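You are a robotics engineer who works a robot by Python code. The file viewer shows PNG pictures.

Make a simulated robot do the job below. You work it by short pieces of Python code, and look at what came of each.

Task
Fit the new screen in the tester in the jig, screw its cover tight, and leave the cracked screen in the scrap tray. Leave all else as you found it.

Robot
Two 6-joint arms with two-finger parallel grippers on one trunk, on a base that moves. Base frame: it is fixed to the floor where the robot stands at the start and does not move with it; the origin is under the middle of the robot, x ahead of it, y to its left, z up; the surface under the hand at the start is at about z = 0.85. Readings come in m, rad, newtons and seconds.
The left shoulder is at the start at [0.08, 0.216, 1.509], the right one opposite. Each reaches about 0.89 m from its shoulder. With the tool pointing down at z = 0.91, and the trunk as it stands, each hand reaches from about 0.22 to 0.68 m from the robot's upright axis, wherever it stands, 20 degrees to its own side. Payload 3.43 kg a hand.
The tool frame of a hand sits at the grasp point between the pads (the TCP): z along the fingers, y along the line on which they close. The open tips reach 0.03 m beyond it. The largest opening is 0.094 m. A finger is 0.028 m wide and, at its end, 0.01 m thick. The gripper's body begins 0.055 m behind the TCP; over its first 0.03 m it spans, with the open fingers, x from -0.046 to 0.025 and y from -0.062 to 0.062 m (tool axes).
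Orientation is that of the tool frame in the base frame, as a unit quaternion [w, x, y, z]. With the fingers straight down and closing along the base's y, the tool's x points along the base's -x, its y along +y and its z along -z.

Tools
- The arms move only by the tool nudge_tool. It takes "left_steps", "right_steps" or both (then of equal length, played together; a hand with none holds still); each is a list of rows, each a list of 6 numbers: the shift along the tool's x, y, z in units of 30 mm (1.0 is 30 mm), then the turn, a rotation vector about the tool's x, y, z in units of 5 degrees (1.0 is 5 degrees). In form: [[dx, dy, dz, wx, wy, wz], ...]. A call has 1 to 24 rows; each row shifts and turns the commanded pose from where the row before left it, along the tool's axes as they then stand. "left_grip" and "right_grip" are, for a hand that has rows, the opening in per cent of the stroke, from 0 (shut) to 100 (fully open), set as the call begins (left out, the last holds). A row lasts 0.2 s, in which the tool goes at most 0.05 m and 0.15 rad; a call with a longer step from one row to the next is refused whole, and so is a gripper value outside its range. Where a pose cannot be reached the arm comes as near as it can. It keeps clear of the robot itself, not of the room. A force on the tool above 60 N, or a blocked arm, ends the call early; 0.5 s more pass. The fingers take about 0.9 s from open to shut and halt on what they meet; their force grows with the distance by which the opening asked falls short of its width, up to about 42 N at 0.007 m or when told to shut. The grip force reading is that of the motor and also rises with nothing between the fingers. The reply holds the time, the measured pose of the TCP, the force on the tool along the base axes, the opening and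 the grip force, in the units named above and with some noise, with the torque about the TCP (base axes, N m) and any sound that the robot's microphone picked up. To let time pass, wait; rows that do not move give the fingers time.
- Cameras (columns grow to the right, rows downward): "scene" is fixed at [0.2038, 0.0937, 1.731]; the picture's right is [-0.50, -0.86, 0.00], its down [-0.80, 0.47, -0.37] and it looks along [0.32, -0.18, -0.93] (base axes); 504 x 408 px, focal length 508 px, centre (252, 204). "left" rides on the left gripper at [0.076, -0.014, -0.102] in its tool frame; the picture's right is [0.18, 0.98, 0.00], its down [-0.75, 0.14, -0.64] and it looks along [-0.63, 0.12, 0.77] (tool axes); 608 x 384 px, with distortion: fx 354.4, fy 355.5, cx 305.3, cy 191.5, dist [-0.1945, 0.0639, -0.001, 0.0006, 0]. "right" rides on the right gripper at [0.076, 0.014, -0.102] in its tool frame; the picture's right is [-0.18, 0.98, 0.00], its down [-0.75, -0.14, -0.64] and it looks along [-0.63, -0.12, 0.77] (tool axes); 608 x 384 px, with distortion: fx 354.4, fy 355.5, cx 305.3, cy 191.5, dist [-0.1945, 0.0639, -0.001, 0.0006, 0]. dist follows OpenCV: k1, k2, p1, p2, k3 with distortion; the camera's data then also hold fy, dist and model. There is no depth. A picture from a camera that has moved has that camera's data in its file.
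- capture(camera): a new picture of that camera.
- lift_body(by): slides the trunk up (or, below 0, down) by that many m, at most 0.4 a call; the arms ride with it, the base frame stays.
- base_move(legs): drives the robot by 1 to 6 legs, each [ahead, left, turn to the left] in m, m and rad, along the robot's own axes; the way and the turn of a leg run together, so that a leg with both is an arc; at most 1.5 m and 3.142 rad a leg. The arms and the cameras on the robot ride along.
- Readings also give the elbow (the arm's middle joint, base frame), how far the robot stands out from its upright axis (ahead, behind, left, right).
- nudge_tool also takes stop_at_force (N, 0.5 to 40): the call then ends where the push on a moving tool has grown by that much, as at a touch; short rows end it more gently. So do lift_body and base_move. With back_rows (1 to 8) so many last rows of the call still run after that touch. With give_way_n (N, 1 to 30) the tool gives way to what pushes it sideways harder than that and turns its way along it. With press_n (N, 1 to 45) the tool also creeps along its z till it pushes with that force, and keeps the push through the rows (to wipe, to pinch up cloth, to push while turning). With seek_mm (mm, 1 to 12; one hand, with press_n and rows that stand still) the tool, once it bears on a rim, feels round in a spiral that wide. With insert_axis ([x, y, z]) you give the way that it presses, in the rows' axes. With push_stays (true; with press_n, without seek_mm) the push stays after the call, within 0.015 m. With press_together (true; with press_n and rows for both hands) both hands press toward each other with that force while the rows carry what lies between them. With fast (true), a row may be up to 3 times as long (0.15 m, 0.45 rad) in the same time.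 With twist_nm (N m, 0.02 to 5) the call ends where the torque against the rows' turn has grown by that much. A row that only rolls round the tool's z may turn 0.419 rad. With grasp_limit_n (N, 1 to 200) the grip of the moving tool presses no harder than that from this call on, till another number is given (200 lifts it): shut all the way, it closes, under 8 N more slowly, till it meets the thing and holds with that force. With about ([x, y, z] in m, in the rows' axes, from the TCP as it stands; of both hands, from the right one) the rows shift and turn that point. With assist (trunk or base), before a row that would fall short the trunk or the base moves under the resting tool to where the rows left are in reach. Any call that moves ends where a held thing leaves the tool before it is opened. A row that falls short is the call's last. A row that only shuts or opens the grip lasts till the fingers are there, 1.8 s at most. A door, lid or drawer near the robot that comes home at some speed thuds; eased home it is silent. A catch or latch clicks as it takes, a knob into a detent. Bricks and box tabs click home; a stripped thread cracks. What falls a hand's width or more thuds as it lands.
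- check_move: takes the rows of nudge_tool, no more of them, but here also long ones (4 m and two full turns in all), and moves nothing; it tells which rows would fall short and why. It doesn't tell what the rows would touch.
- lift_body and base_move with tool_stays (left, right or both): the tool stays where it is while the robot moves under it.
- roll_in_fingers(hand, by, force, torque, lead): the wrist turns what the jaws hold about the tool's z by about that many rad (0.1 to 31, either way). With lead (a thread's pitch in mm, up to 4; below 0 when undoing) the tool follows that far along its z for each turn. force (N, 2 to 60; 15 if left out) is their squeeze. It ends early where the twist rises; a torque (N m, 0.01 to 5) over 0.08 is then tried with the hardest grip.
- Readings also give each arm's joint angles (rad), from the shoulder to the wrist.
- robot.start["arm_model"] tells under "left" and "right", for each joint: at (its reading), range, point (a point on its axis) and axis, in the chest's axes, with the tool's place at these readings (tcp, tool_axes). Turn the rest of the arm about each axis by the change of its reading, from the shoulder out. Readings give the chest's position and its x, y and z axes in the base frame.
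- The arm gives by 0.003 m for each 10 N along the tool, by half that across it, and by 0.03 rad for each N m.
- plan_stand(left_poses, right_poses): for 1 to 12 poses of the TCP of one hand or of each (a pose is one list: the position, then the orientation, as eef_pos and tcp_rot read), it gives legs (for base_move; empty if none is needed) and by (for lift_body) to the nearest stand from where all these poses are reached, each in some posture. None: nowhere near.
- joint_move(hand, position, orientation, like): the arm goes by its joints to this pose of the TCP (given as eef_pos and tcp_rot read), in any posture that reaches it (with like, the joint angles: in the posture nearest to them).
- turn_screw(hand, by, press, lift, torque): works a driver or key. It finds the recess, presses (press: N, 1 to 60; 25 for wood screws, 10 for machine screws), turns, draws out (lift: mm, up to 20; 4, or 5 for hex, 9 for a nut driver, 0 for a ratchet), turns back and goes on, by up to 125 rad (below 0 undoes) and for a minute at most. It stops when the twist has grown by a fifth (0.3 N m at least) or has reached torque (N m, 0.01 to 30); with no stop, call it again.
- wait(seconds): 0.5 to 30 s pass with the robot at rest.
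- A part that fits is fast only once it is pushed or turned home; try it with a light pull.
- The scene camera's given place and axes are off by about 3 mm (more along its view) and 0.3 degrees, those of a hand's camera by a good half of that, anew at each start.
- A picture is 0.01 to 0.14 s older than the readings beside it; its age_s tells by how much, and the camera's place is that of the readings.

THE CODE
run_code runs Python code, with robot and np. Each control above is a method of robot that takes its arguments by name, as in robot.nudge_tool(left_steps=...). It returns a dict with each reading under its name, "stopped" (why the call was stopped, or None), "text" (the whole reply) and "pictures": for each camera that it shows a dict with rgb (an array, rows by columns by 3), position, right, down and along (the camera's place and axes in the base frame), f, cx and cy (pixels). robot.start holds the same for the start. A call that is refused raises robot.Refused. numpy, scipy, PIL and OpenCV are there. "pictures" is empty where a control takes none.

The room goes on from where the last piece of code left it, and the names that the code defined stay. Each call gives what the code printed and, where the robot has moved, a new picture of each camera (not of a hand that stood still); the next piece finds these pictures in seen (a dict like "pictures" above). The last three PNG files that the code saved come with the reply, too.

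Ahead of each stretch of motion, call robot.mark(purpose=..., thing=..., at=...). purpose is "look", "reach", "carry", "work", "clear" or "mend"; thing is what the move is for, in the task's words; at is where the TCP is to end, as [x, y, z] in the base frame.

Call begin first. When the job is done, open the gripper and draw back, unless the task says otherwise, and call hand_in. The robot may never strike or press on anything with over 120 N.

Request:
begin()

```text
The code runs in /workdir/runs/start0.
time_s: 0.0
left_eef_pos: [0.5073, 0.0499, 1.0765]
left_tcp_rot: [0.001, 0.0, 1.0, 0.0]
left_force: [-0.4, 0.9, -0.7]
left_wrist_torque: [-0.01, 0.0, 0.02]
left_gripper_width: 0.0939
left_finger_force: 0.0
left_joint angles: [-0.368, 0.335, 0.0, 1.677, 0.0, -2.011, 0.368]
left_elbow: [0.2245, 0.1599, 1.1762]
right_eef_pos: [0.5518, -0.3659, 1.0837]
right_tcp_rot: [0.0, 0.0, 1.0, 0.001]
right_force: [0.7, 1.1, 0.9]
right_wrist_torque: [0.0, 0.01, 0.01]
right_gripper_width: 0.0939
right_finger_force: 0.2
right_joint angles: [0.311, 0.442, 0.0, 1.536, 0.0, -1.977, -0.311]
right_elbow: [0.2571, -0.275, 1.1953]
trunk travel left (down, up): [-0.84, 0.0]
robot x, y, heading: [-0.0033, -0.0002, -0.002]
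stands out: [0.6, 0.332, 0.306, 0.429]
chest position: [0.0, -0.0003, 1.5078]
chest axes: [[1.0, 0.0, -0.0002], [0.0, 1.0, 0.0001], [0.0002, -0.0001, 1.0]]
at 0 s; pictures: scene, right, left
```

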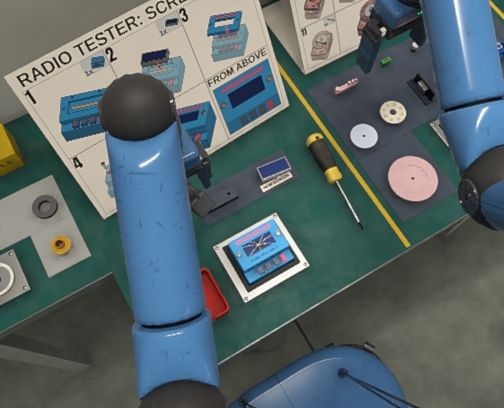

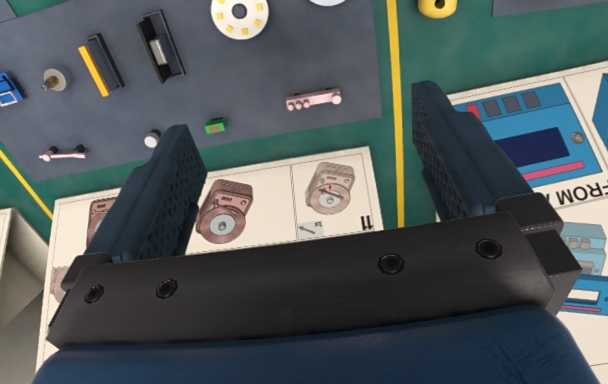

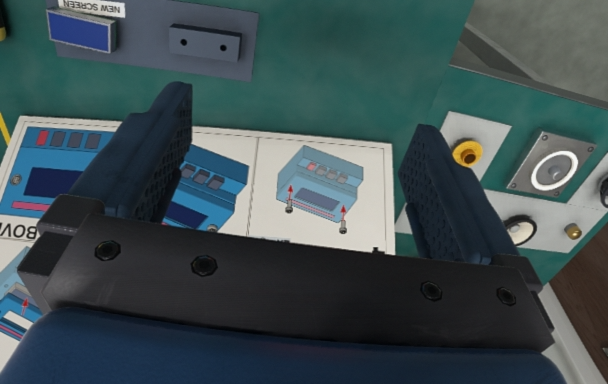

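```python
from PIL import Image
import cv2
print(robot.start.keys())
for k,v in robot.start['pictures'].items():
    print(k,{a:(b if a!='rgb' else b.shape) for a,b in v.items()})
def up(rgb,name,box=None,s=3):
    im=Image.fromarray(rgb)
    if box: im=im.crop(box)
    im=im.resize((int(im.width*s),int(im.height*s)),Image.LANCZOS)
    im.save(name)
P=robot.start['pictures']
up(P['scene']['rgb'],'a.png',(0,0,300,230),4)
up(P['scene']['rgb'],'b.png',(170,120,390,330),5)
up(P['left']['rgb'][::-1,::-1].copy(),'c.png',None,2)
print(robot.start['arm_model'])
```

```text
dict_keys(['stopped', 'text', 'time_s', 'left_eef_pos', 'left_tcp_rot', 'left_force', 'left_wrist_torque', 'left_gripper_width', 'left_finger_force', 'left_joint angles', 'left_elbow', 'right_eef_pos', 'right_tcp_rot', 'right_force', 'right_wrist_torque', 'right_gripper_width', 'right_finger_force', 'right_joint angles', 'right_elbow', 'trunk travel left (down, up)', 'robot x, y, heading', 'stands out', 'chest position', 'chest axes', 'pictures', 'arm_model'])
scene {'position': array([0.2038, 0.0937, 1.731 ]), 'right': array([-0.5031, -0.8642,  0.    ]), 'down': array([-0.8037,  0.4678, -0.3676]), 'along': array([ 0.3177, -0.185 , -0.93  ]), 'f': 507.8, 'cx': 252.0, 'cy': 204.0, 'age_s': 0.072, 'rgb': (408, 504, 3)}
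right {'position': array([ 0.4748, -0.3515,  1.1875]), 'right': array([ 0.1839,  0.9829, -0.0013]), 'down': array([ 0.7546, -0.1404,  0.6409]), 'along': array([ 0.6298, -0.1189, -0.7677]), 'f': 354.4, 'cx': 305.3, 'cy': 191.5, 'fy': 355.5, 'dist': array([-0.1945,  0.0639, -0.001 ,  0.0006,  0.    ]), 'model': 'radial', 'age_s': 0.047, 'rgb': (384, 608, 3)}
left {'position': array([0.4298, 0.0362, 1.177 ]), 'right': array([-0.1857,  0.9826, -0.0015]), 'down': array([0.7529, 0.1432, 0.6424]), 'along': array([ 0.6314,  0.1182, -0.7664]), 'f': 354.4, 'cx': 305.3, 'cy': 191.5, 'fy': 355.5, 'dist': array([-0.1945,  0.0639, -0.001 ,  0.0006,  0.    ]), 'model': 'radial', 'age_s': 0.034, 'rgb': (384, 608, 3)}
{'left': {'at': [-0.36809, 0.3358, 0.0, 1.67796, 0.0, -2.0101, 0.36792], 'range': [[-1.8675, 1.8675], [-1.15192, 2.16421], [0.0, 0.0], [0.03491, 2.56563], [-2.86234, 2.86234], [-2.00713, 2.00713], [-3.00197, 3.00197]], 'point': [[0.0796, 0.2157, 0.1021], [0.0796, 0.2157, 0.0002], [0.1131, 0.2028, -0.1024], [0.2238, 0.1602, -0.3297], [0.3242, 0.1214, -0.3196], [0.5062, 0.0512, -0.227], [0.5065, 0.0512, -0.297]], 'axis': [[-0.0002, 0.0001, 1.0], [-0.3598, -0.933, 0.0], [0.0, 0.0, 0.0], [-0.3598, -0.933, 0.0], [-0.8429, 0.325, -0.4289], [-0.3597, -0.9331, -0.0001], [-0.0037, 0.0014, 1.0]], 'slides': [False, False, False, False, False, False, False], 'tcp': [0.507, 0.051, -0.432], 'tool_axes': [[-1.0, 0.0, -0.0037], [0.0, 1.0, -0.0014], [0.0037, -0.0014, -1.0]]}, 'right': {'at': [0.30997, 0.44174, 0.0, 1.53554, 0.0, -1.97728, -0.30997], 'range': [[-1.8675, 1.8675], [-1.15192, 2.16421], [0.0, 0.0], [0.03491, 2.56563], [-2.86234, 2.86234], [-2.00713, 2.00713], [-3.00197, 3.00197]], 'point': [[0.0796, -0.2155, 0.1021], [0.0796, -0.2155, 0.0002], [0.1239, -0.2297, -0.098], [0.2591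, -0.273, -0.3115], [0.3619, -0.306, -0.3053], [0.5508, -0.3665, -0.2199], [0.5508, -0.3665, -0.2899]], 'axis': [[0.0002, -0.0001, -1.0], [-0.3051, -0.9523, 0.0], [0.0, 0.0, 0.0], [-0.3051, -0.9523, 0.0], [0.8747, -0.2802, 0.3956], [-0.3051, -0.9523, 0.0001], [0.0002, -0.0001, -1.0]], 'slides': [False, False, False, False, False, False, False], 'tcp': [0.5509, -0.3665, -0.4249], 'tool_axes': [[-1.0, 0.0001, -0.0002], [0.0001, 1.0, -0.0001], [0.0002, -0.0001, -1.0]]}}
at 0 s; pictures: a.png, b.png, c.png
```

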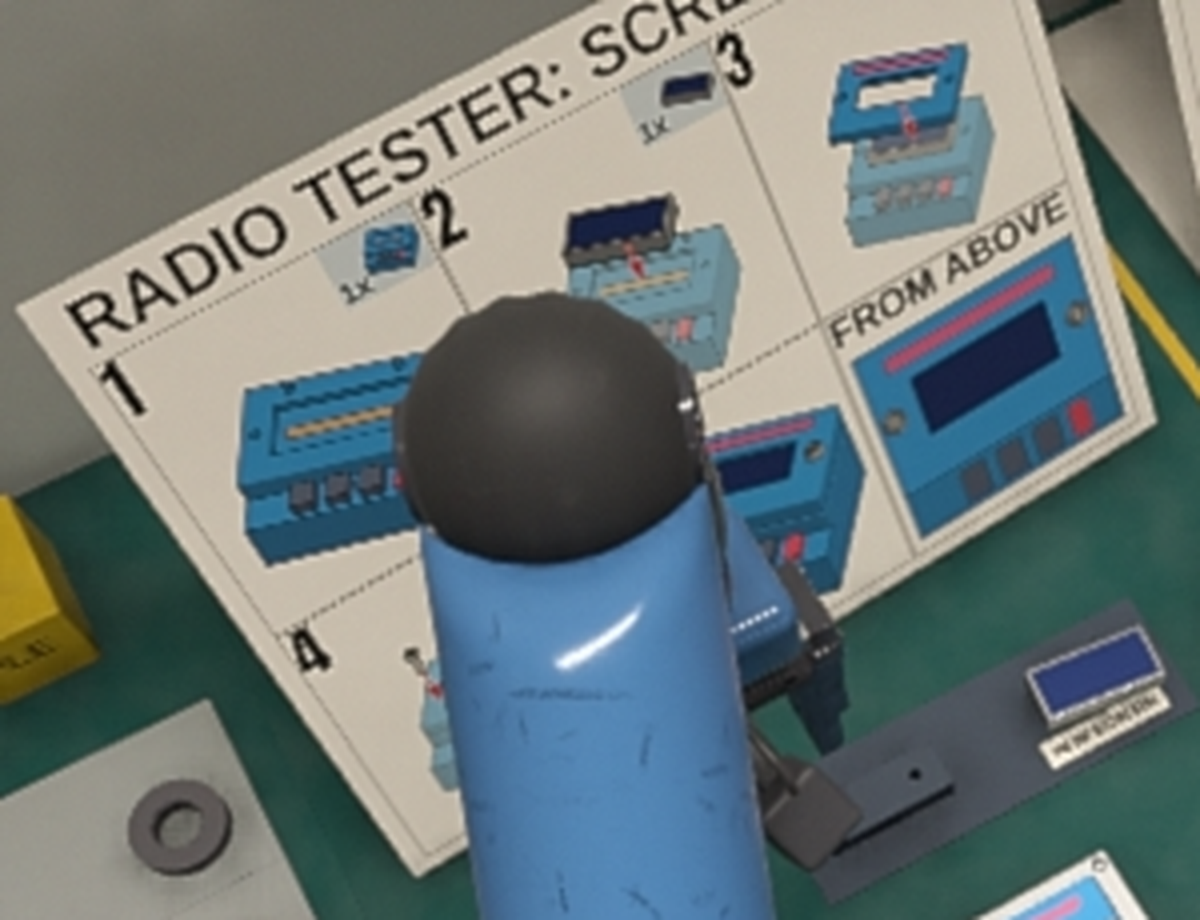

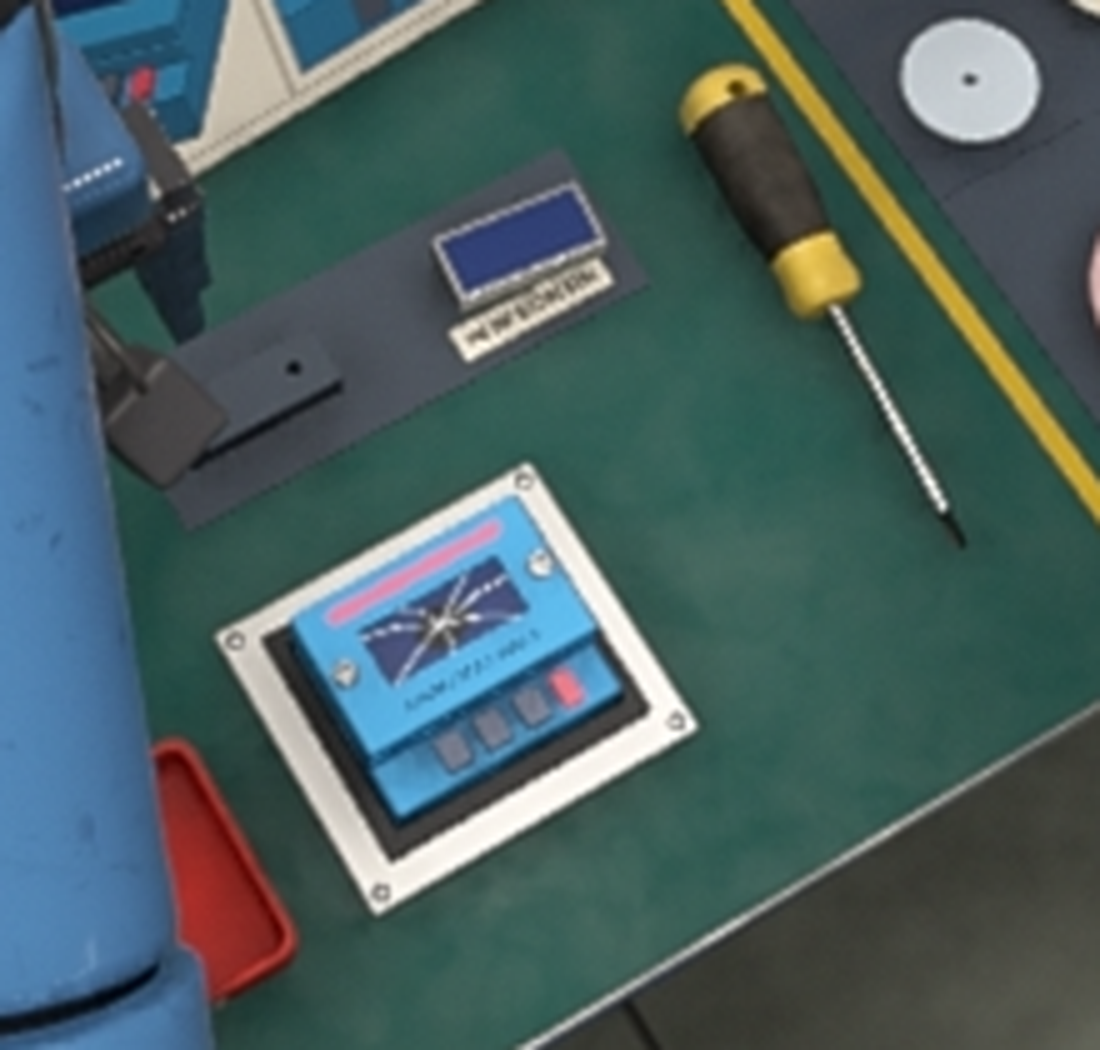

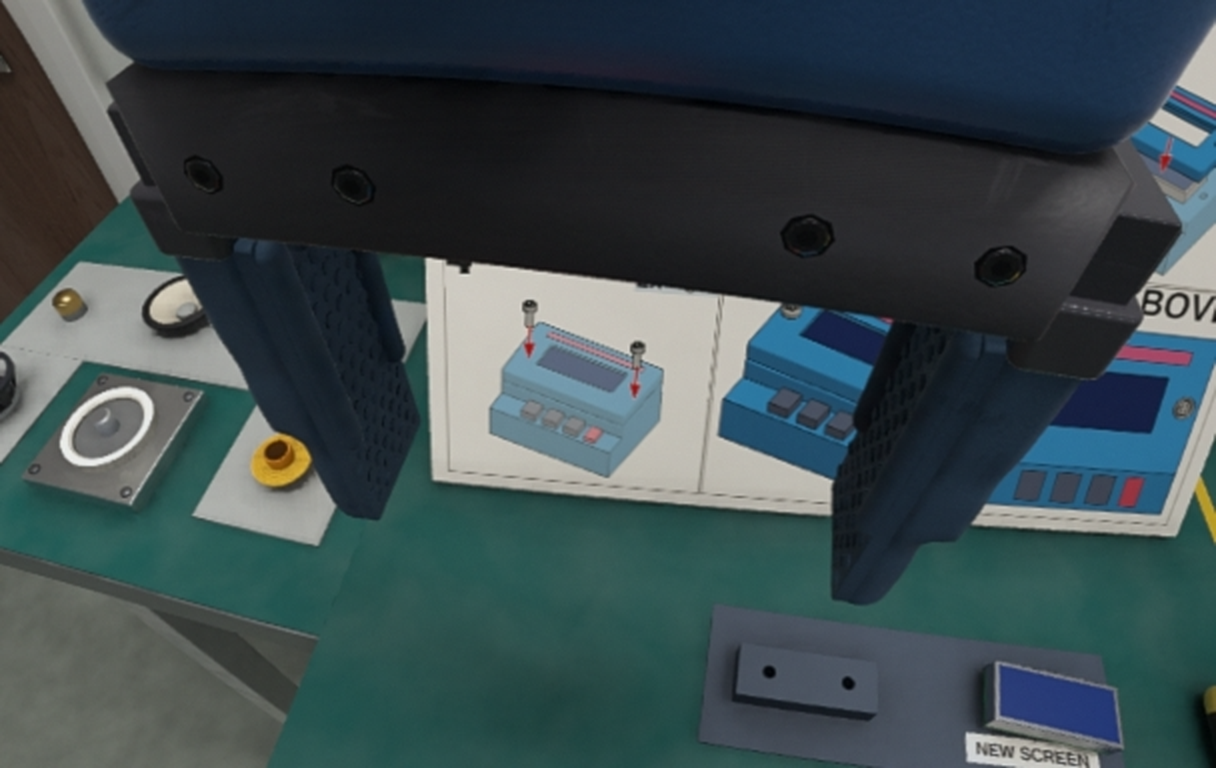

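```python
from scipy.spatial.transform import Rotation as Rot, Slerp
np.set_printoptions(precision=4,suppress=True,linewidth=160)
def Kof(c): return np.array([[c['f'],0,c['cx']],[0,c.get('fy',c['f']),c['cy']],[0,0,1.]])
def ray(c,u,v):
    if 'dist' in c:
        p=cv2.undistortPointsIter(np.array([[[u,v]]],float),Kof(c),np.array(c['dist'],float),None,None,(3,100,1e-9))[0,0]
    else: p=[(u-c['cx'])/c['f'],(v-c['cy'])/c['f']]
    d=p[0]*np.array(c['right'])+p[1]*np.array(c['down'])+np.array(c['along'])
    return np.array(c['position']),d/np.linalg.norm(d)
def onz(c,u,v,z):
    o,d=ray(c,u,v); return o+d*(z-o[2])/d[2]
def proj(c,P):
    P=np.atleast_2d(np.array(P,float))-c['position']
    Q=np.stack([P@c['right'],P@c['down'],P@c['along']],1)
    uv,_=cv2.projectPoints(Q,np.zeros(3),np.zeros(3),Kof(c),np.array(c.get('dist',np.zeros(5)),float))
    return uv[:,0,:]
def tri(obs):
    A=np.zeros((3,3));b=np.zeros(3);R=[]
    for c,u,v in obs:
        o,d=ray(c,u,v);M=np.eye(3)-np.outer(d,d);A+=M;b+=M@o;R.append((o,M))
    p=np.linalg.solve(A,b)
    return p,[float(np.linalg.norm(M@(p-o))) for o,M in R]
def cap(name,n=6):
    cs=[robot.capture(camera=name)['pictures'][name] for i in range(n)]
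    c=dict(cs[-1]); c['rgb']=np.clip(np.mean([x['rgb'].astype(float) for x in cs],0)+.5,0,255).astype(np.uint8)
    for k in ['position','right','down','along']: c[k]=np.mean([x[k] for x in cs],0)
    return c
from PIL import ImageDraw
def zoom(c,name,box,s=8,step=10,pts=None,gain=1.0,lines=None):
    rgb=c['rgb'] if isinstance(c,dict) else c
    if gain!=1: rgb=np.clip(255*(rgb/255.)**(1/gain),0,255).astype(np.uint8)
    x0,y0,x1,y1=box
    im=Image.fromarray(rgb).crop(box).resize((int((x1-x0)*s),int((y1-y0)*s)),Image.BICUBIC)
    d=ImageDraw.Draw(im)
    for x in range((x0//step+1)*step,x1,step):
        X=(x-x0+.5)*s; d.line([(X,0),(X,8)],fill=(255,255,0)); d.text((X+2,8),str(x),fill=(255,255,0))
    for y in range((y0//step+1)*step,y1,step):
        Y=(y-y0+.5)*s; d.line([(0,Y),(8,Y)],fill=(255,255,0)); d.text((10,Y-5),str(y),fill=(255,255,0))
    if pts is not None:
        for u,v in pts:
            X=(u-x0+.5)*s;Y=(v-y0+.5)*s
            d.line([(X-5,Y),(X+5,Y)],fill=(255,0,0));d.line([(X,Y-5),(X,Y+5)],fill=(255,0,0))
    if lines is not None:
        for L in lines:
            d.line([((u-x0+.5)*s,(v-y0+.5)*s) for u,v in L],fill=(0,255,0))
    im.save(name)
S0=cap('scene',10);L0=cap('left');R0=cap('right')
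print(S0['position'],L0['position'],R0['position'])
zoom(S0,'a.png',(205,205,315,310),10)
zoom(S0,'b.png',(250,125,375,240),9)
zoom(L0,'c.png',(0,0,270,100),5)
```

```text
[0.2038 0.0937 1.731 ] [0.4298 0.0362 1.177 ] [ 0.4748 -0.3515  1.1875]
at 0 s; pictures: a.png, b.png, c.png
```

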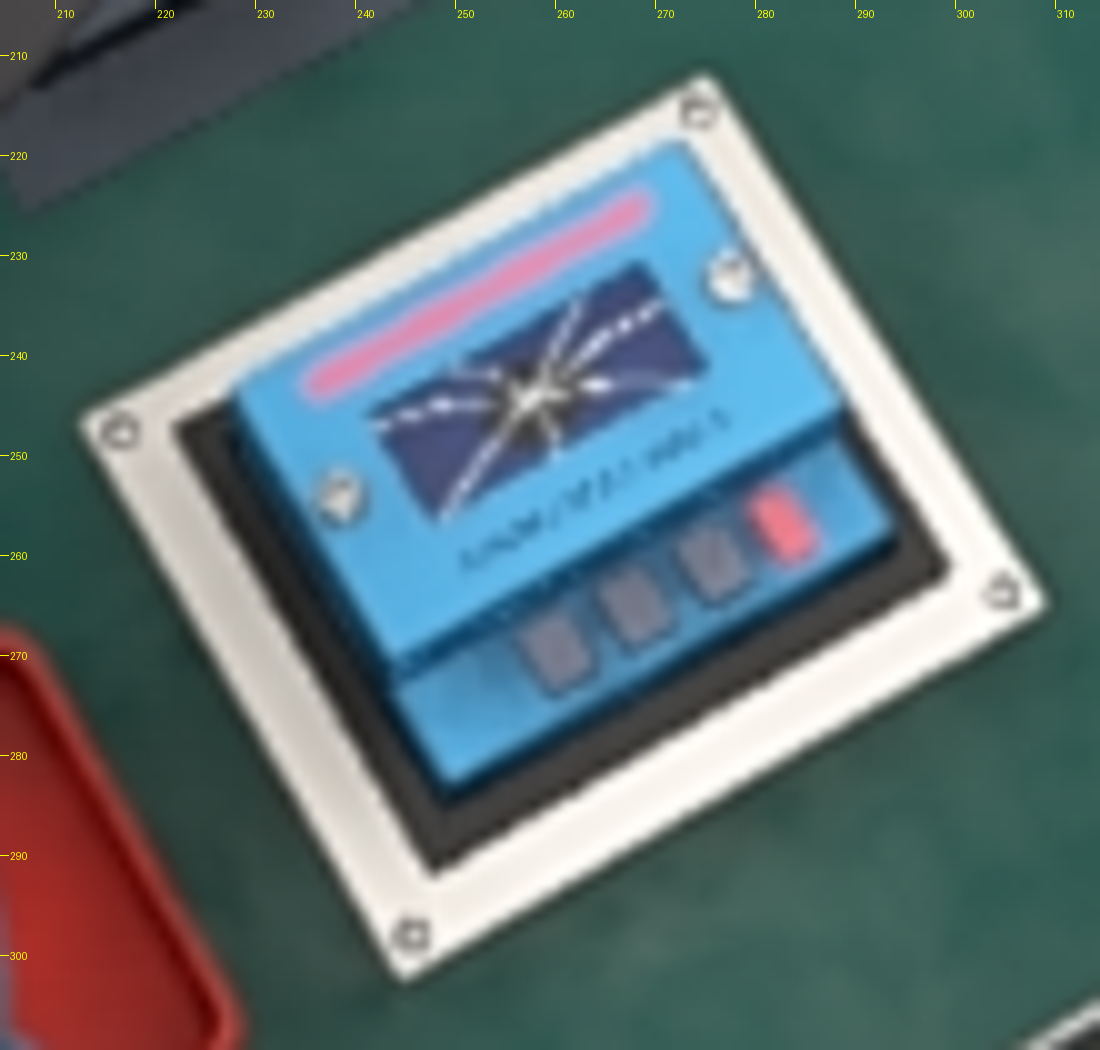

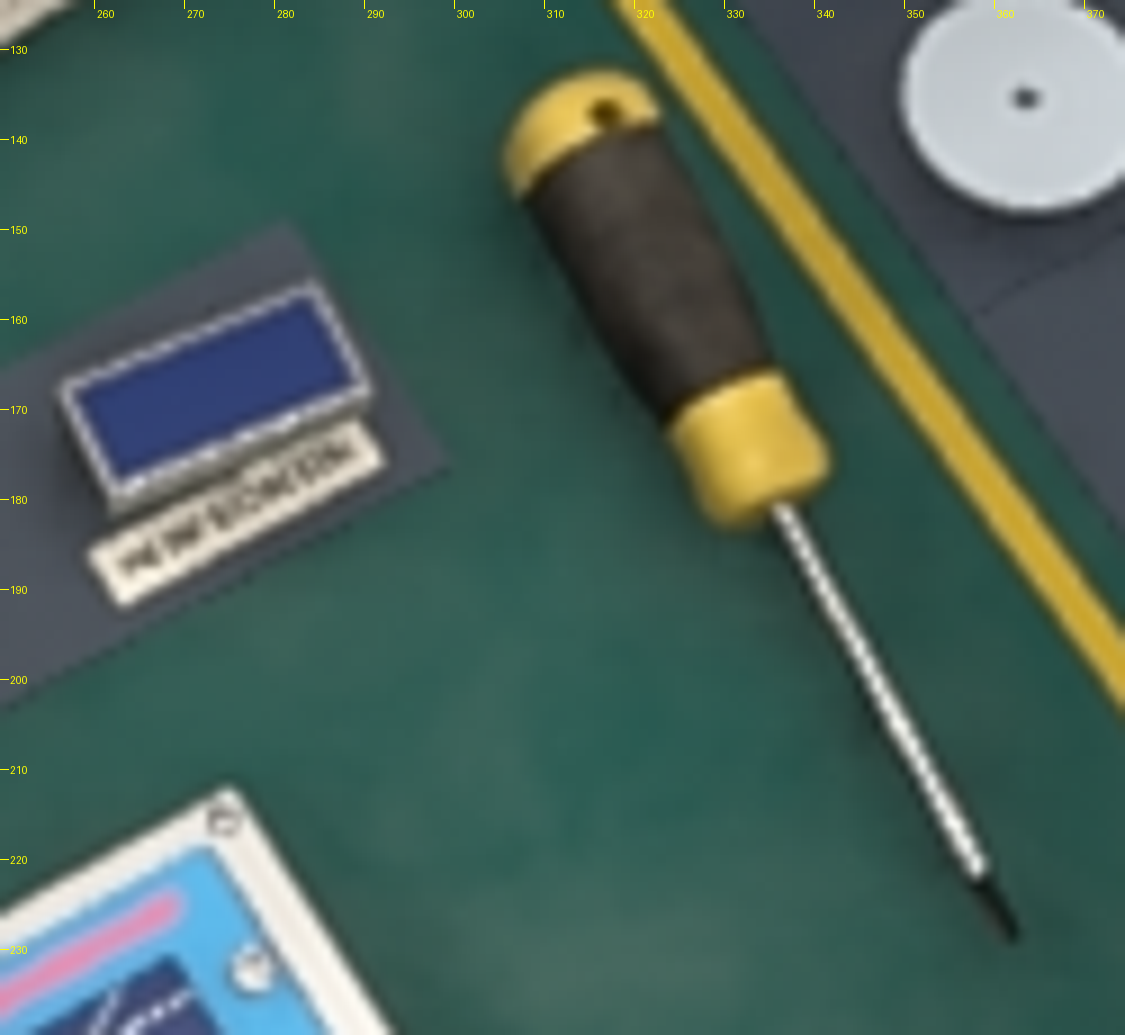

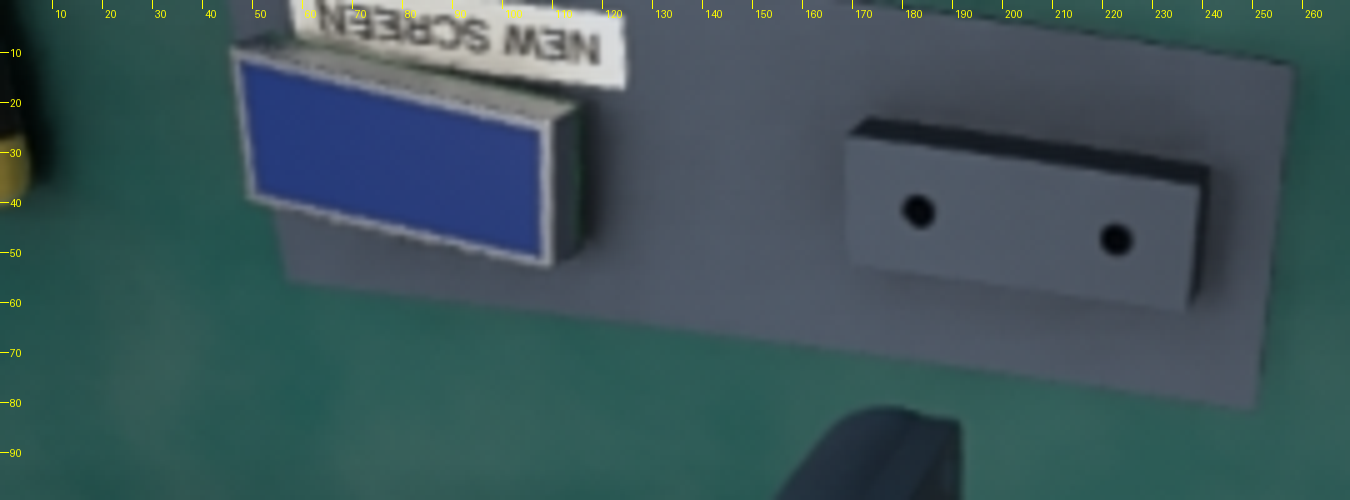

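```python
def px(box,s,X,Y): return (box[0]+X/s-.5,box[1]+Y/s-.5)
bA=(205,205);bB=(250,125);bC=(0,0)
print('mat far right',tri([(S0,*px(bB,9,287,222)),(L0,*px(bC,5,286,281))]))
print('label near left',tri([(S0,*px(bB,9,86,556)),(L0,*px(bC,5,626,89))]))
for a,b in [((56,387),(553,267)),((316,280),(247,199)),((373,392),(232,47)),((113,500),(553,118))]:
    print('screen',tri([(S0,*px(bB,9,*a)),(L0,*px(bC,5,*b))]))
print('hole R',tri([(S0,170+293/5-.5,120+368/5-.5),(L0,*px(bC,5,918,211))]))
for z in (0.853,):
  for a in [(78,420),(706,72),(1049,603),(403,984)]: print('jig',onz(S0,*px(bA,10,*a),z))
for z in (0.885,0.9):
  for a in [(232,388),(680,138),(846,405),(390,662),(340,495),(731,277)]: print('cover',onz(S0,*px(bA,10,*a),z))
for a in [(560,80),(590,160),(720,400),(775,503),(980,875),(1015,940),(505,170),(660,110)]: print('driver',onz(S0,*px(bB,9,*a),0.866))
for a in [(205,268),(229,308),(213,321)]: print('tray',onz(S0,*a,0.87))
for a in [(105,219),(289,106),(409,246),(218,362),(400,256)]: print('tbl',onz(S0,*a,0.85))
zoom(R0,'a.png',(380,0,608,120),5)
zoom(S0,'b.png',(0,0,504,408),2.5,50)
```

```text
mat far right (array([ 0.5708, -0.1865,  0.8569]), [0.0014113869348862163, 0.0014113869348860476])
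label near left (array([ 0.5223, -0.1071,  0.8666]), [0.0007252018848286694, 0.0007252018848285449])
screen (array([ 0.5533, -0.1186,  0.8774]), [0.0016022405235749508, 0.0016022405235749926])
screen (array([ 0.5486, -0.1789,  0.8743]), [0.0015707722550032718, 0.0015707722550031469])
screen (array([ 0.5216, -0.1758,  0.8734]), [0.0009490984219829411, 0.0009490984219828879])
screen (array([ 0.5256, -0.1154,  0.8783]), [0.0010720195728363368, 0.0010720195728362168])
hole R (array([ 0.5278, -0.0458,  0.8956]), [0.0009172206700268694, 0.0009172206700266447])
jig [0.4686 0.0222 0.853 ]
jig [ 0.469  -0.1102  0.853 ]
jig [ 0.3522 -0.1106  0.853 ]
jig [0.3513 0.0221 0.853 ]
cover [ 0.4506 -0.0011  0.885 ]
cover [ 0.451  -0.0923  0.885 ]
cover [ 0.3943 -0.0917  0.885 ]
cover [ 0.3945 -0.0006  0.885 ]
cover [ 0.4244 -0.0078  0.885 ]
cover [ 0.4243 -0.0866  0.885 ]
cover [0.4462 0.0005 0.9   ]
cover [ 0.4466 -0.089   0.9   ]
cover [ 0.3909 -0.0885  0.9   ]
cover [0.3911 0.001  0.9   ]
cover [ 0.4205 -0.006   0.9   ]
cover [ 0.4204 -0.0834  0.9   ]
driver [ 0.5682 -0.2524  0.866 ]
driver [ 0.5486 -0.2475  0.866 ]
driver [ 0.4872 -0.2402  0.866 ]
driver [ 0.4617 -0.237   0.866 ]
driver [ 0.3728 -0.2272  0.866 ]
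driver [ 0.358  -0.2254  0.866 ]
driver [ 0.5557 -0.2305  0.866 ]
driver [ 0.5513 -0.267   0.866 ]
tray [0.4357 0.0531 0.87  ]
tray [0.3544 0.0508 0.87  ]
tray [0.349  0.0845 0.87  ]
tbl [0.6154 0.1677 0.85  ]
tbl [ 0.6511 -0.2532  0.85  ]
tbl [ 0.2916 -0.2856  0.85  ]
tbl [0.2893 0.1092 0.85  ]
tbl [ 0.2846 -0.2604  0.85  ]
at 0 s; pictures: a.png, b.png
```

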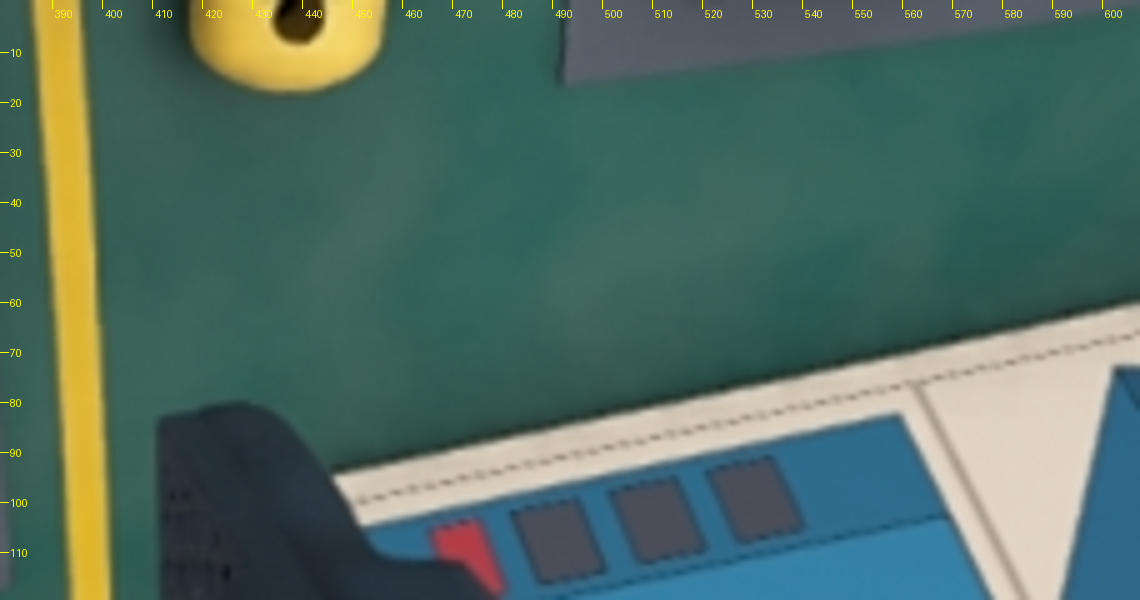

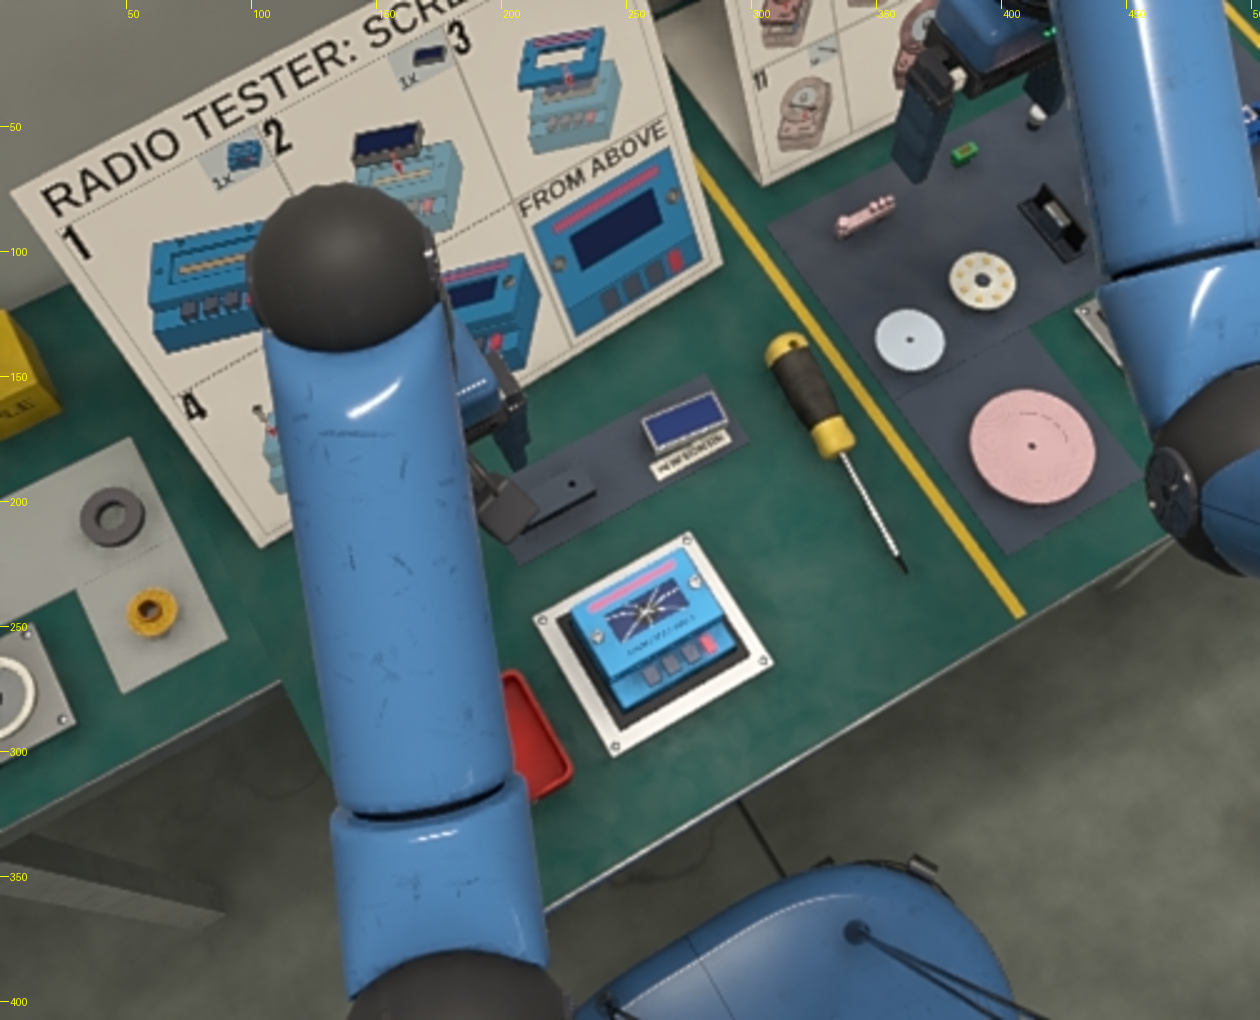

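```python
print('mat corner L/R',tri([(R0,*px((380,0),5,566,85)),(L0,*px(bC,5,286,281))]))
print('mat corner all',tri([(R0,*px((380,0),5,566,85)),(L0,*px(bC,5,286,281)),(S0,*px(bB,9,287,222))]))
print('hang hole',tri([(R0,*px((380,0),5,298,18)),(S0,*px(bB,9,605,112))]))
for a in [(112,272),(0,335),(130,310)]: print(onz(S0,*a,0.85))
for a in [(88,368),(0,408),(130,408),(345,345),(240,395),(400,390)]: print('floor',onz(S0,*a,0.0),onz(S0,*a,0.3))
from scipy.optimize import least_squares
AM=robot.start['arm_model']
def fk(hand,q,chest):
    m=AM[hand];R=np.eye(3);t=np.zeros(3);pts=[]
    for i in range(7):
        a=np.array(m['axis'][i]);p=np.array(m['point'][i])
        pts.append(R@p+t+chest)
        if np.linalg.norm(a)<.5: continue
        Ri=Rot.from_rotvec(a/np.linalg.norm(a)*(q[i]-m['at'][i])).as_matrix()
        t=R@(p-Ri@p)+t;R=R@Ri
    return R@np.array(m['tcp'])+t+chest,R@np.array(m['tool_axes']).T,np.array(pts)
def ik(hand,p,R,chest,q0):
    idx=[0,1,3,4,5,6]
    def f(x):
        q=np.zeros(7);q[idx]=x;a,b,_=fk(hand,q,chest)
        return np.r_[a-p,0.3*Rot.from_matrix(b@R.T).as_rotvec()]
    s=least_squares(f,np.array(q0)[idx]);q=np.zeros(7);q[idx]=s.x
    rg=np.array(AM[hand]['range'])[idx]
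    return q,np.linalg.norm(s.fun),np.min(np.minimum(s.x-rg[:,0],rg[:,1]-s.x))
RD=np.diag([-1.,1,-1])
def Rz(d): return Rot.from_euler('z',d,degrees=True).as_matrix()
def Ry(d): return Rot.from_euler('y',d,degrees=True).as_matrix()
def Rx(d): return Rot.from_euler('x',d,degrees=True).as_matrix()
def down(yaw): return Rz(yaw)@RD
for ch in [(0,0),(-0.03,0.15),(-0.05,0.13)]:
    chest=np.array([*ch,1.508]);print('chest',ch)
    for p in [(0.424,-0.008,1.10),(0.424,-0.087,1.06),(0.47,-0.06,1.16),(0.47,-0.06,1.09)]:
        print(' L',p,*ik('left',np.array(p),down(-45),chest,AM['left']['at']))
    for p in [(0.49,-0.24,0.883),(0.54,-0.15,0.885),(0.54,-0.02,0.9),(0.39,0.1,0.95),(0.424,-0.05,1.0)]:
        print(' R',p,*ik('right',np.array(p),down(0),chest,AM['right']['at']))
```

```text
mat corner L/R (array([ 0.5729, -0.191 ,  0.8501]), [0.0006085416664375255, 0.0006085416664377168])
mat corner all (array([ 0.5737, -0.1901,  0.8499]), [0.0004777127122794239, 0.0016734380902523407, 0.002001603916490469])
hang hole (array([ 0.5502, -0.2518,  0.8782]), [0.0015835234593924146, 0.0015835234593923643])
[0.5176 0.198  0.85  ]
[0.5133 0.4071 0.85  ]
[0.4408 0.199  0.85  ]
floor [0.5679 0.4984 0.    ] [0.5048 0.4283 0.3   ]
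floor [0.5965 0.7873 0.    ] [0.5285 0.6671 0.3   ]
floor [0.3896 0.4319 0.    ] [0.3574 0.3733 0.3   ]
floor [ 0.2078 -0.2642  0.    ] [ 0.2071 -0.2022  0.3   ]
floor [0.248  0.1121 0.    ] [0.2404 0.1089 0.3   ]
floor [ 0.0033 -0.338   0.    ] [ 0.0381 -0.2632  0.3   ]
chest (0, 0)
 L (0.424, -0.008, 1.1) [-0.5764  0.2426  0.      1.8962  0.0001 -2.1391 -0.2092] 9.289292449646818e-14 -0.13196517255081286
 L (0.424, -0.087, 1.06) [-0.7214  0.326   0.      1.6402  0.0001 -1.9665 -0.0642] 4.550718032115246e-12 0.0406107362851329
 L (0.47, -0.06, 1.16) [-0.6152  0.4836  0.      1.7286  0.0001 -2.2125 -0.1704] 5.782322135443268e-13 -0.205331631950064
 L (0.47, -0.06, 1.09) [-0.6152  0.4028  0.      1.6207  0.0001 -2.0237 -0.1704] 3.772593876400083e-14 -0.01660540897547813
 R (0.49, -0.24, 0.883) [ 0.0594  0.1732  0.      1.2938  0.0001 -1.4673 -0.0595] 8.855829319051778e-09 0.5398532113726244
 R (0.54, -0.15, 0.885) [-0.1416  0.3472  0.      1.0538  0.0001 -1.4013  0.1415] 2.8539776192894687e-12 0.6058727730782327
 R (0.54, -0.02, 0.9) [-0.4019  0.463   0.      0.9203  0.0002 -1.3834  0.4018] 1.3448112106671172e-08 0.6237025605517466
 R (0.39, 0.1, 0.95) [-0.794   0.2425  0.      1.412   0.0002 -1.6546  0.7939] 8.334625954114842e-09 0.3525501603796406
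 R (0.424, -0.05, 1.0) [-0.4483  0.0831  0.      1.776   0.0002 -1.8593  0.4483] 5.525918242222435e-10 0.1478568063435215
chest (-0.03, 0.15)
 L (0.424, -0.008, 1.1) [-0.7847  0.5503  0.      1.4096  0.0001 -1.9602 -0.0008] 1.8415242729656744e-09 0.04693409980151886
 L (0.424, -0.087, 1.06) [-0.8801  0.7238  0.      0.9746  0.0002 -1.6987  0.0946] 4.8153106994949914e-11 0.3084799249533787
 L (0.47, -0.06, 1.16) [-0.7919  0.8122  0.      1.1246  0.0001 -1.9371  0.0064] 7.544252820160053e-13 0.0700396791914264
 L (0.47, -0.06, 1.09) [-0.7919  0.7715  0.      0.9799  0.0002 -1.7517  0.0064] 6.0641257235446935e-12 0.255449997598133
 R (0.49, -0.24, 0.883) [ 0.3772  0.381   0.      0.9954  0.     -1.3766 -0.3772] 3.03613860612632e-08 0.6305231972702385
 R (0.54, -0.15, 0.885) [ 0.1705  0.4738  0.      0.8527  0.     -1.3267 -0.1706] 8.097625366687803e-13 0.6804281917164627
 R (0.54, -0.02, 0.9) [-0.0927  0.4325  0.      0.9696  0.0001 -1.4023  0.0927] 2.6858403264913666e-12 0.6047961563054258
 R (0.39, 0.1, 0.95) [-0.4529  0.0601  0.      1.6464  0.0002 -1.7066  0.4529] 9.082340186865299e-10 0.3005530401418439
 R (0.424, -0.05, 1.0) [-0.0416  0.0631  0.      1.8     0.0001 -1.8633  0.0415] 3.732475651735535e-09 0.14382875852169197
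chest (-0.05, 0.13)
 L (0.424, -0.008, 1.1) [-0.7313  0.5525  0.      1.4058  0.0001 -1.9586 -0.0542] 4.4275594724993386e-10 0.04853728212761821
 L (0.424, -0.087, 1.06) [-0.8319  0.7159  0.      0.9891  0.0002 -1.7052  0.0464] 7.679981143200058e-12 0.30189272271186063
 L (0.47, -0.06, 1.16) [-0.7446  0.8138  0.      1.1214  0.0001 -1.9355 -0.0409] 1.9112094135057362e-13 0.07158928614216387
 L (0.47, -0.06, 1.09) [-0.7447  0.7735  0.      0.9762  0.0001 -1.75   -0.0409] 1.4984870795014148e-12 0.25716233079280615
 R (0.49, -0.24, 0.883) [ 0.3237  0.427   0.      0.9227  0.     -1.3498 -0.3237] 4.388932016097138e-14 0.6572962368267474
 R (0.54, -0.15, 0.885) [ 0.1256  0.5535  0.      0.7163  0.0001 -1.27   -0.1256] 1.6284065706310692e-10 0.6814189650613233
 R (0.54, -0.02, 0.9) [-0.1279  0.5248  0.      0.8168  0.0001 -1.3417  0.1278] 3.857721023976476e-10 0.665424767267792
 R (0.39, 0.1, 0.95) [-0.4757  0.1351  0.      1.5544  0.0002 -1.6896  0.4757] 6.954885954274776e-10 0.31749910144570137
 R (0.424, -0.05, 1.0) [-0.09    0.1207  0.      1.7296  0.0001 -1.8505  0.0899] 4.441103995988103e-09 0.15666017769326812
at 0 s; pictures: none, as the robot has not moved
```

```python
LOG=[]
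ST=dict(robot.start)
def qR(q): return Rot.from_quat([q[1],q[2],q[3],q[0]]).as_matrix()
def Rq(R):
    q=Rot.from_matrix(R).as_quat(); return [q[3],q[0],q[1],q[2]]
def upd(r,show=('left','right')):
    ST.update({k:v for k,v in r.items()}); LOG.append({k:v for k,v in r.items() if k!='pictures'})
    print('t',r.get('time_s'),'stopped:',r['stopped'])
    for h in show:
        R=qR(r[h+'_tcp_rot'])
        print(' ',h,r[h+'_eef_pos'],'rot',np.round(np.degrees(Rot.from_matrix(R@RD.T).as_rotvec()),2),'F',r[h+'_force'],'T',r[h+'_wrist_torque'],'w',r[h+'_gripper_width'],'g',r[h+'_finger_force'],'q',r[h+'_joint angles'])
    known=('time_s','left_','right_','trunk travel','robot x','stands out','chest')
    for l in r['text'].split('\n'):
        if not l.startswith(known) or 'mean' in l: print('  >',l)
    return r
def pose(h): return np.array(ST[h+'_eef_pos']),qR(ST[h+'_tcp_rot'])
robot.mark(purpose='reach',thing='screwdriver',at=[0.50,-0.226,1.084])
r=upd(robot.base_move(legs=[[-0.05,0.14,0]]))
print(r['text'])
for h in ('left','right'):
    c=robot.capture(camera=h); print(c.keys()); c=c['pictures'][h]
    p,R=pose(h); print(R.T@(c['position']-p),R.T@c['right'],R.T@c['along'])
```

```text
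t 1.7 stopped: None
  left [0.4597, 0.1877, 1.0754] rot [ 0.11 -0.11 -0.11] F [-0.8, 0.4, -0.2] T [0.02, 0.01, 0.0] w 0.0939 g 0.0 q [-0.368, 0.337, 0.0, 1.676, 0.0, -2.009, 0.368]
  right [0.502, -0.2298, 1.0815] rot [0.11 0.11 0.  ] F [0.0, -0.3, 0.1] T [0.04, 0.02, 0.0] w 0.0939 g 0.0 q [0.309, 0.442, 0.0, 1.536, 0.0, -1.977, -0.309]
time_s: 1.7
left_eef_pos: [0.4597, 0.1877, 1.0754]
left_tcp_rot: [0.001, 0.001, 1.0, 0.001]
left_force: [-0.8, 0.4, -0.2]
left_wrist_torque: [0.02, 0.01, 0.0]
left_gripper_width: 0.0939
left_finger_force: 0.0
left_joint angles: [-0.368, 0.337, 0.0, 1.676, 0.0, -2.009, 0.368]
left_elbow: [0.1741, 0.3018, 1.1777]
right_eef_pos: [0.502, -0.2298, 1.0815]
right_tcp_rot: [-0.001, 0.0, 1.0, 0.001]
right_force: [0.0, -0.3, 0.1]
right_wrist_torque: [0.04, 0.02, 0.0]
right_gripper_width: 0.0939
right_finger_force: 0.0
right_joint angles: [0.309, 0.442, 0.0, 1.536, 0.0, -1.977, -0.309]
right_elbow: [0.2086, -0.1316, 1.1966]
trunk travel left (down, up): [-0.84, 0.0]
robot x, y, heading: [-0.0481, 0.1401, 0.001]
stands out: [0.601, 0.385, 0.354, 0.431]
chest position: [-0.0478, 0.1357, 1.5086]
chest axes: [[1.0, 0.0, -0.001], [0.0, 1.0, 0.0025], [0.001, -0.0025, 1.0]]
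dict_keys(['stopped', 'text', 'taken', 'pictures'])
[ 0.0773 -0.0152 -0.1013] [0.1868 0.9824 0.0008] [-0.6307  0.1192  0.7668]
dict_keys(['stopped', 'text', 'taken', 'pictures'])
[ 0.0757  0.0144 -0.1037] [-0.1858  0.9825 -0.0003] [-0.6312 -0.119   0.7665]
at 2 s; pictures: scene, right, left
```

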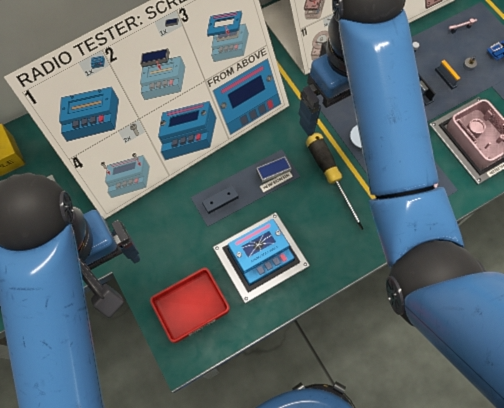

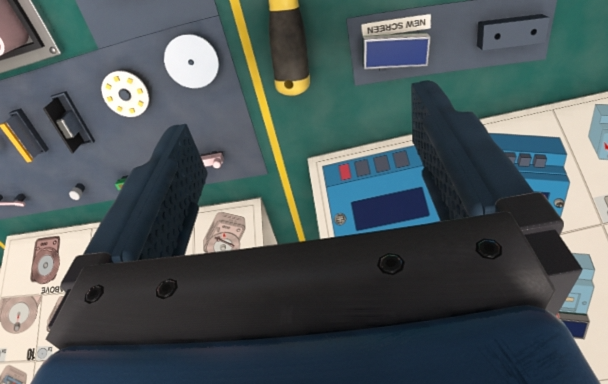

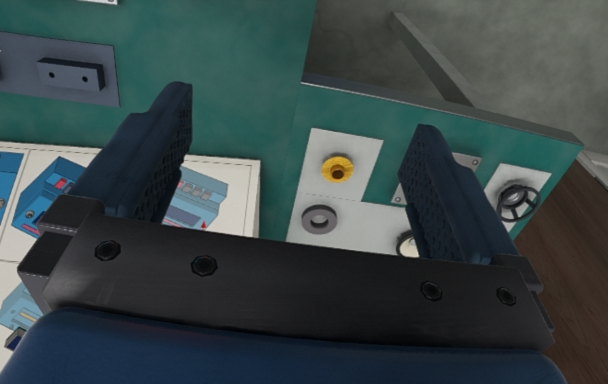

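```python
S1=cap('scene',10);L1=cap('left');R1=cap('right')
print(L1['position'],R1['position'],seen['left']['position'],seen['right']['position'])
print(robot.capture(camera='right')['text'])
zoom(S1,'a.png',(0,0,300,230),4,50)
zoom(R1,'b.png',(240,0,570,110),4)
zoom(L1,'c.png',(0,0,150,120),7)
```

```text
[0.3822 0.1725 1.1765] [ 0.4265 -0.2156  1.1854] [0.3822 0.1725 1.1765] [ 0.4265 -0.2156  1.1854]
taken
at 2 s; pictures: a.png, b.png, c.png
```

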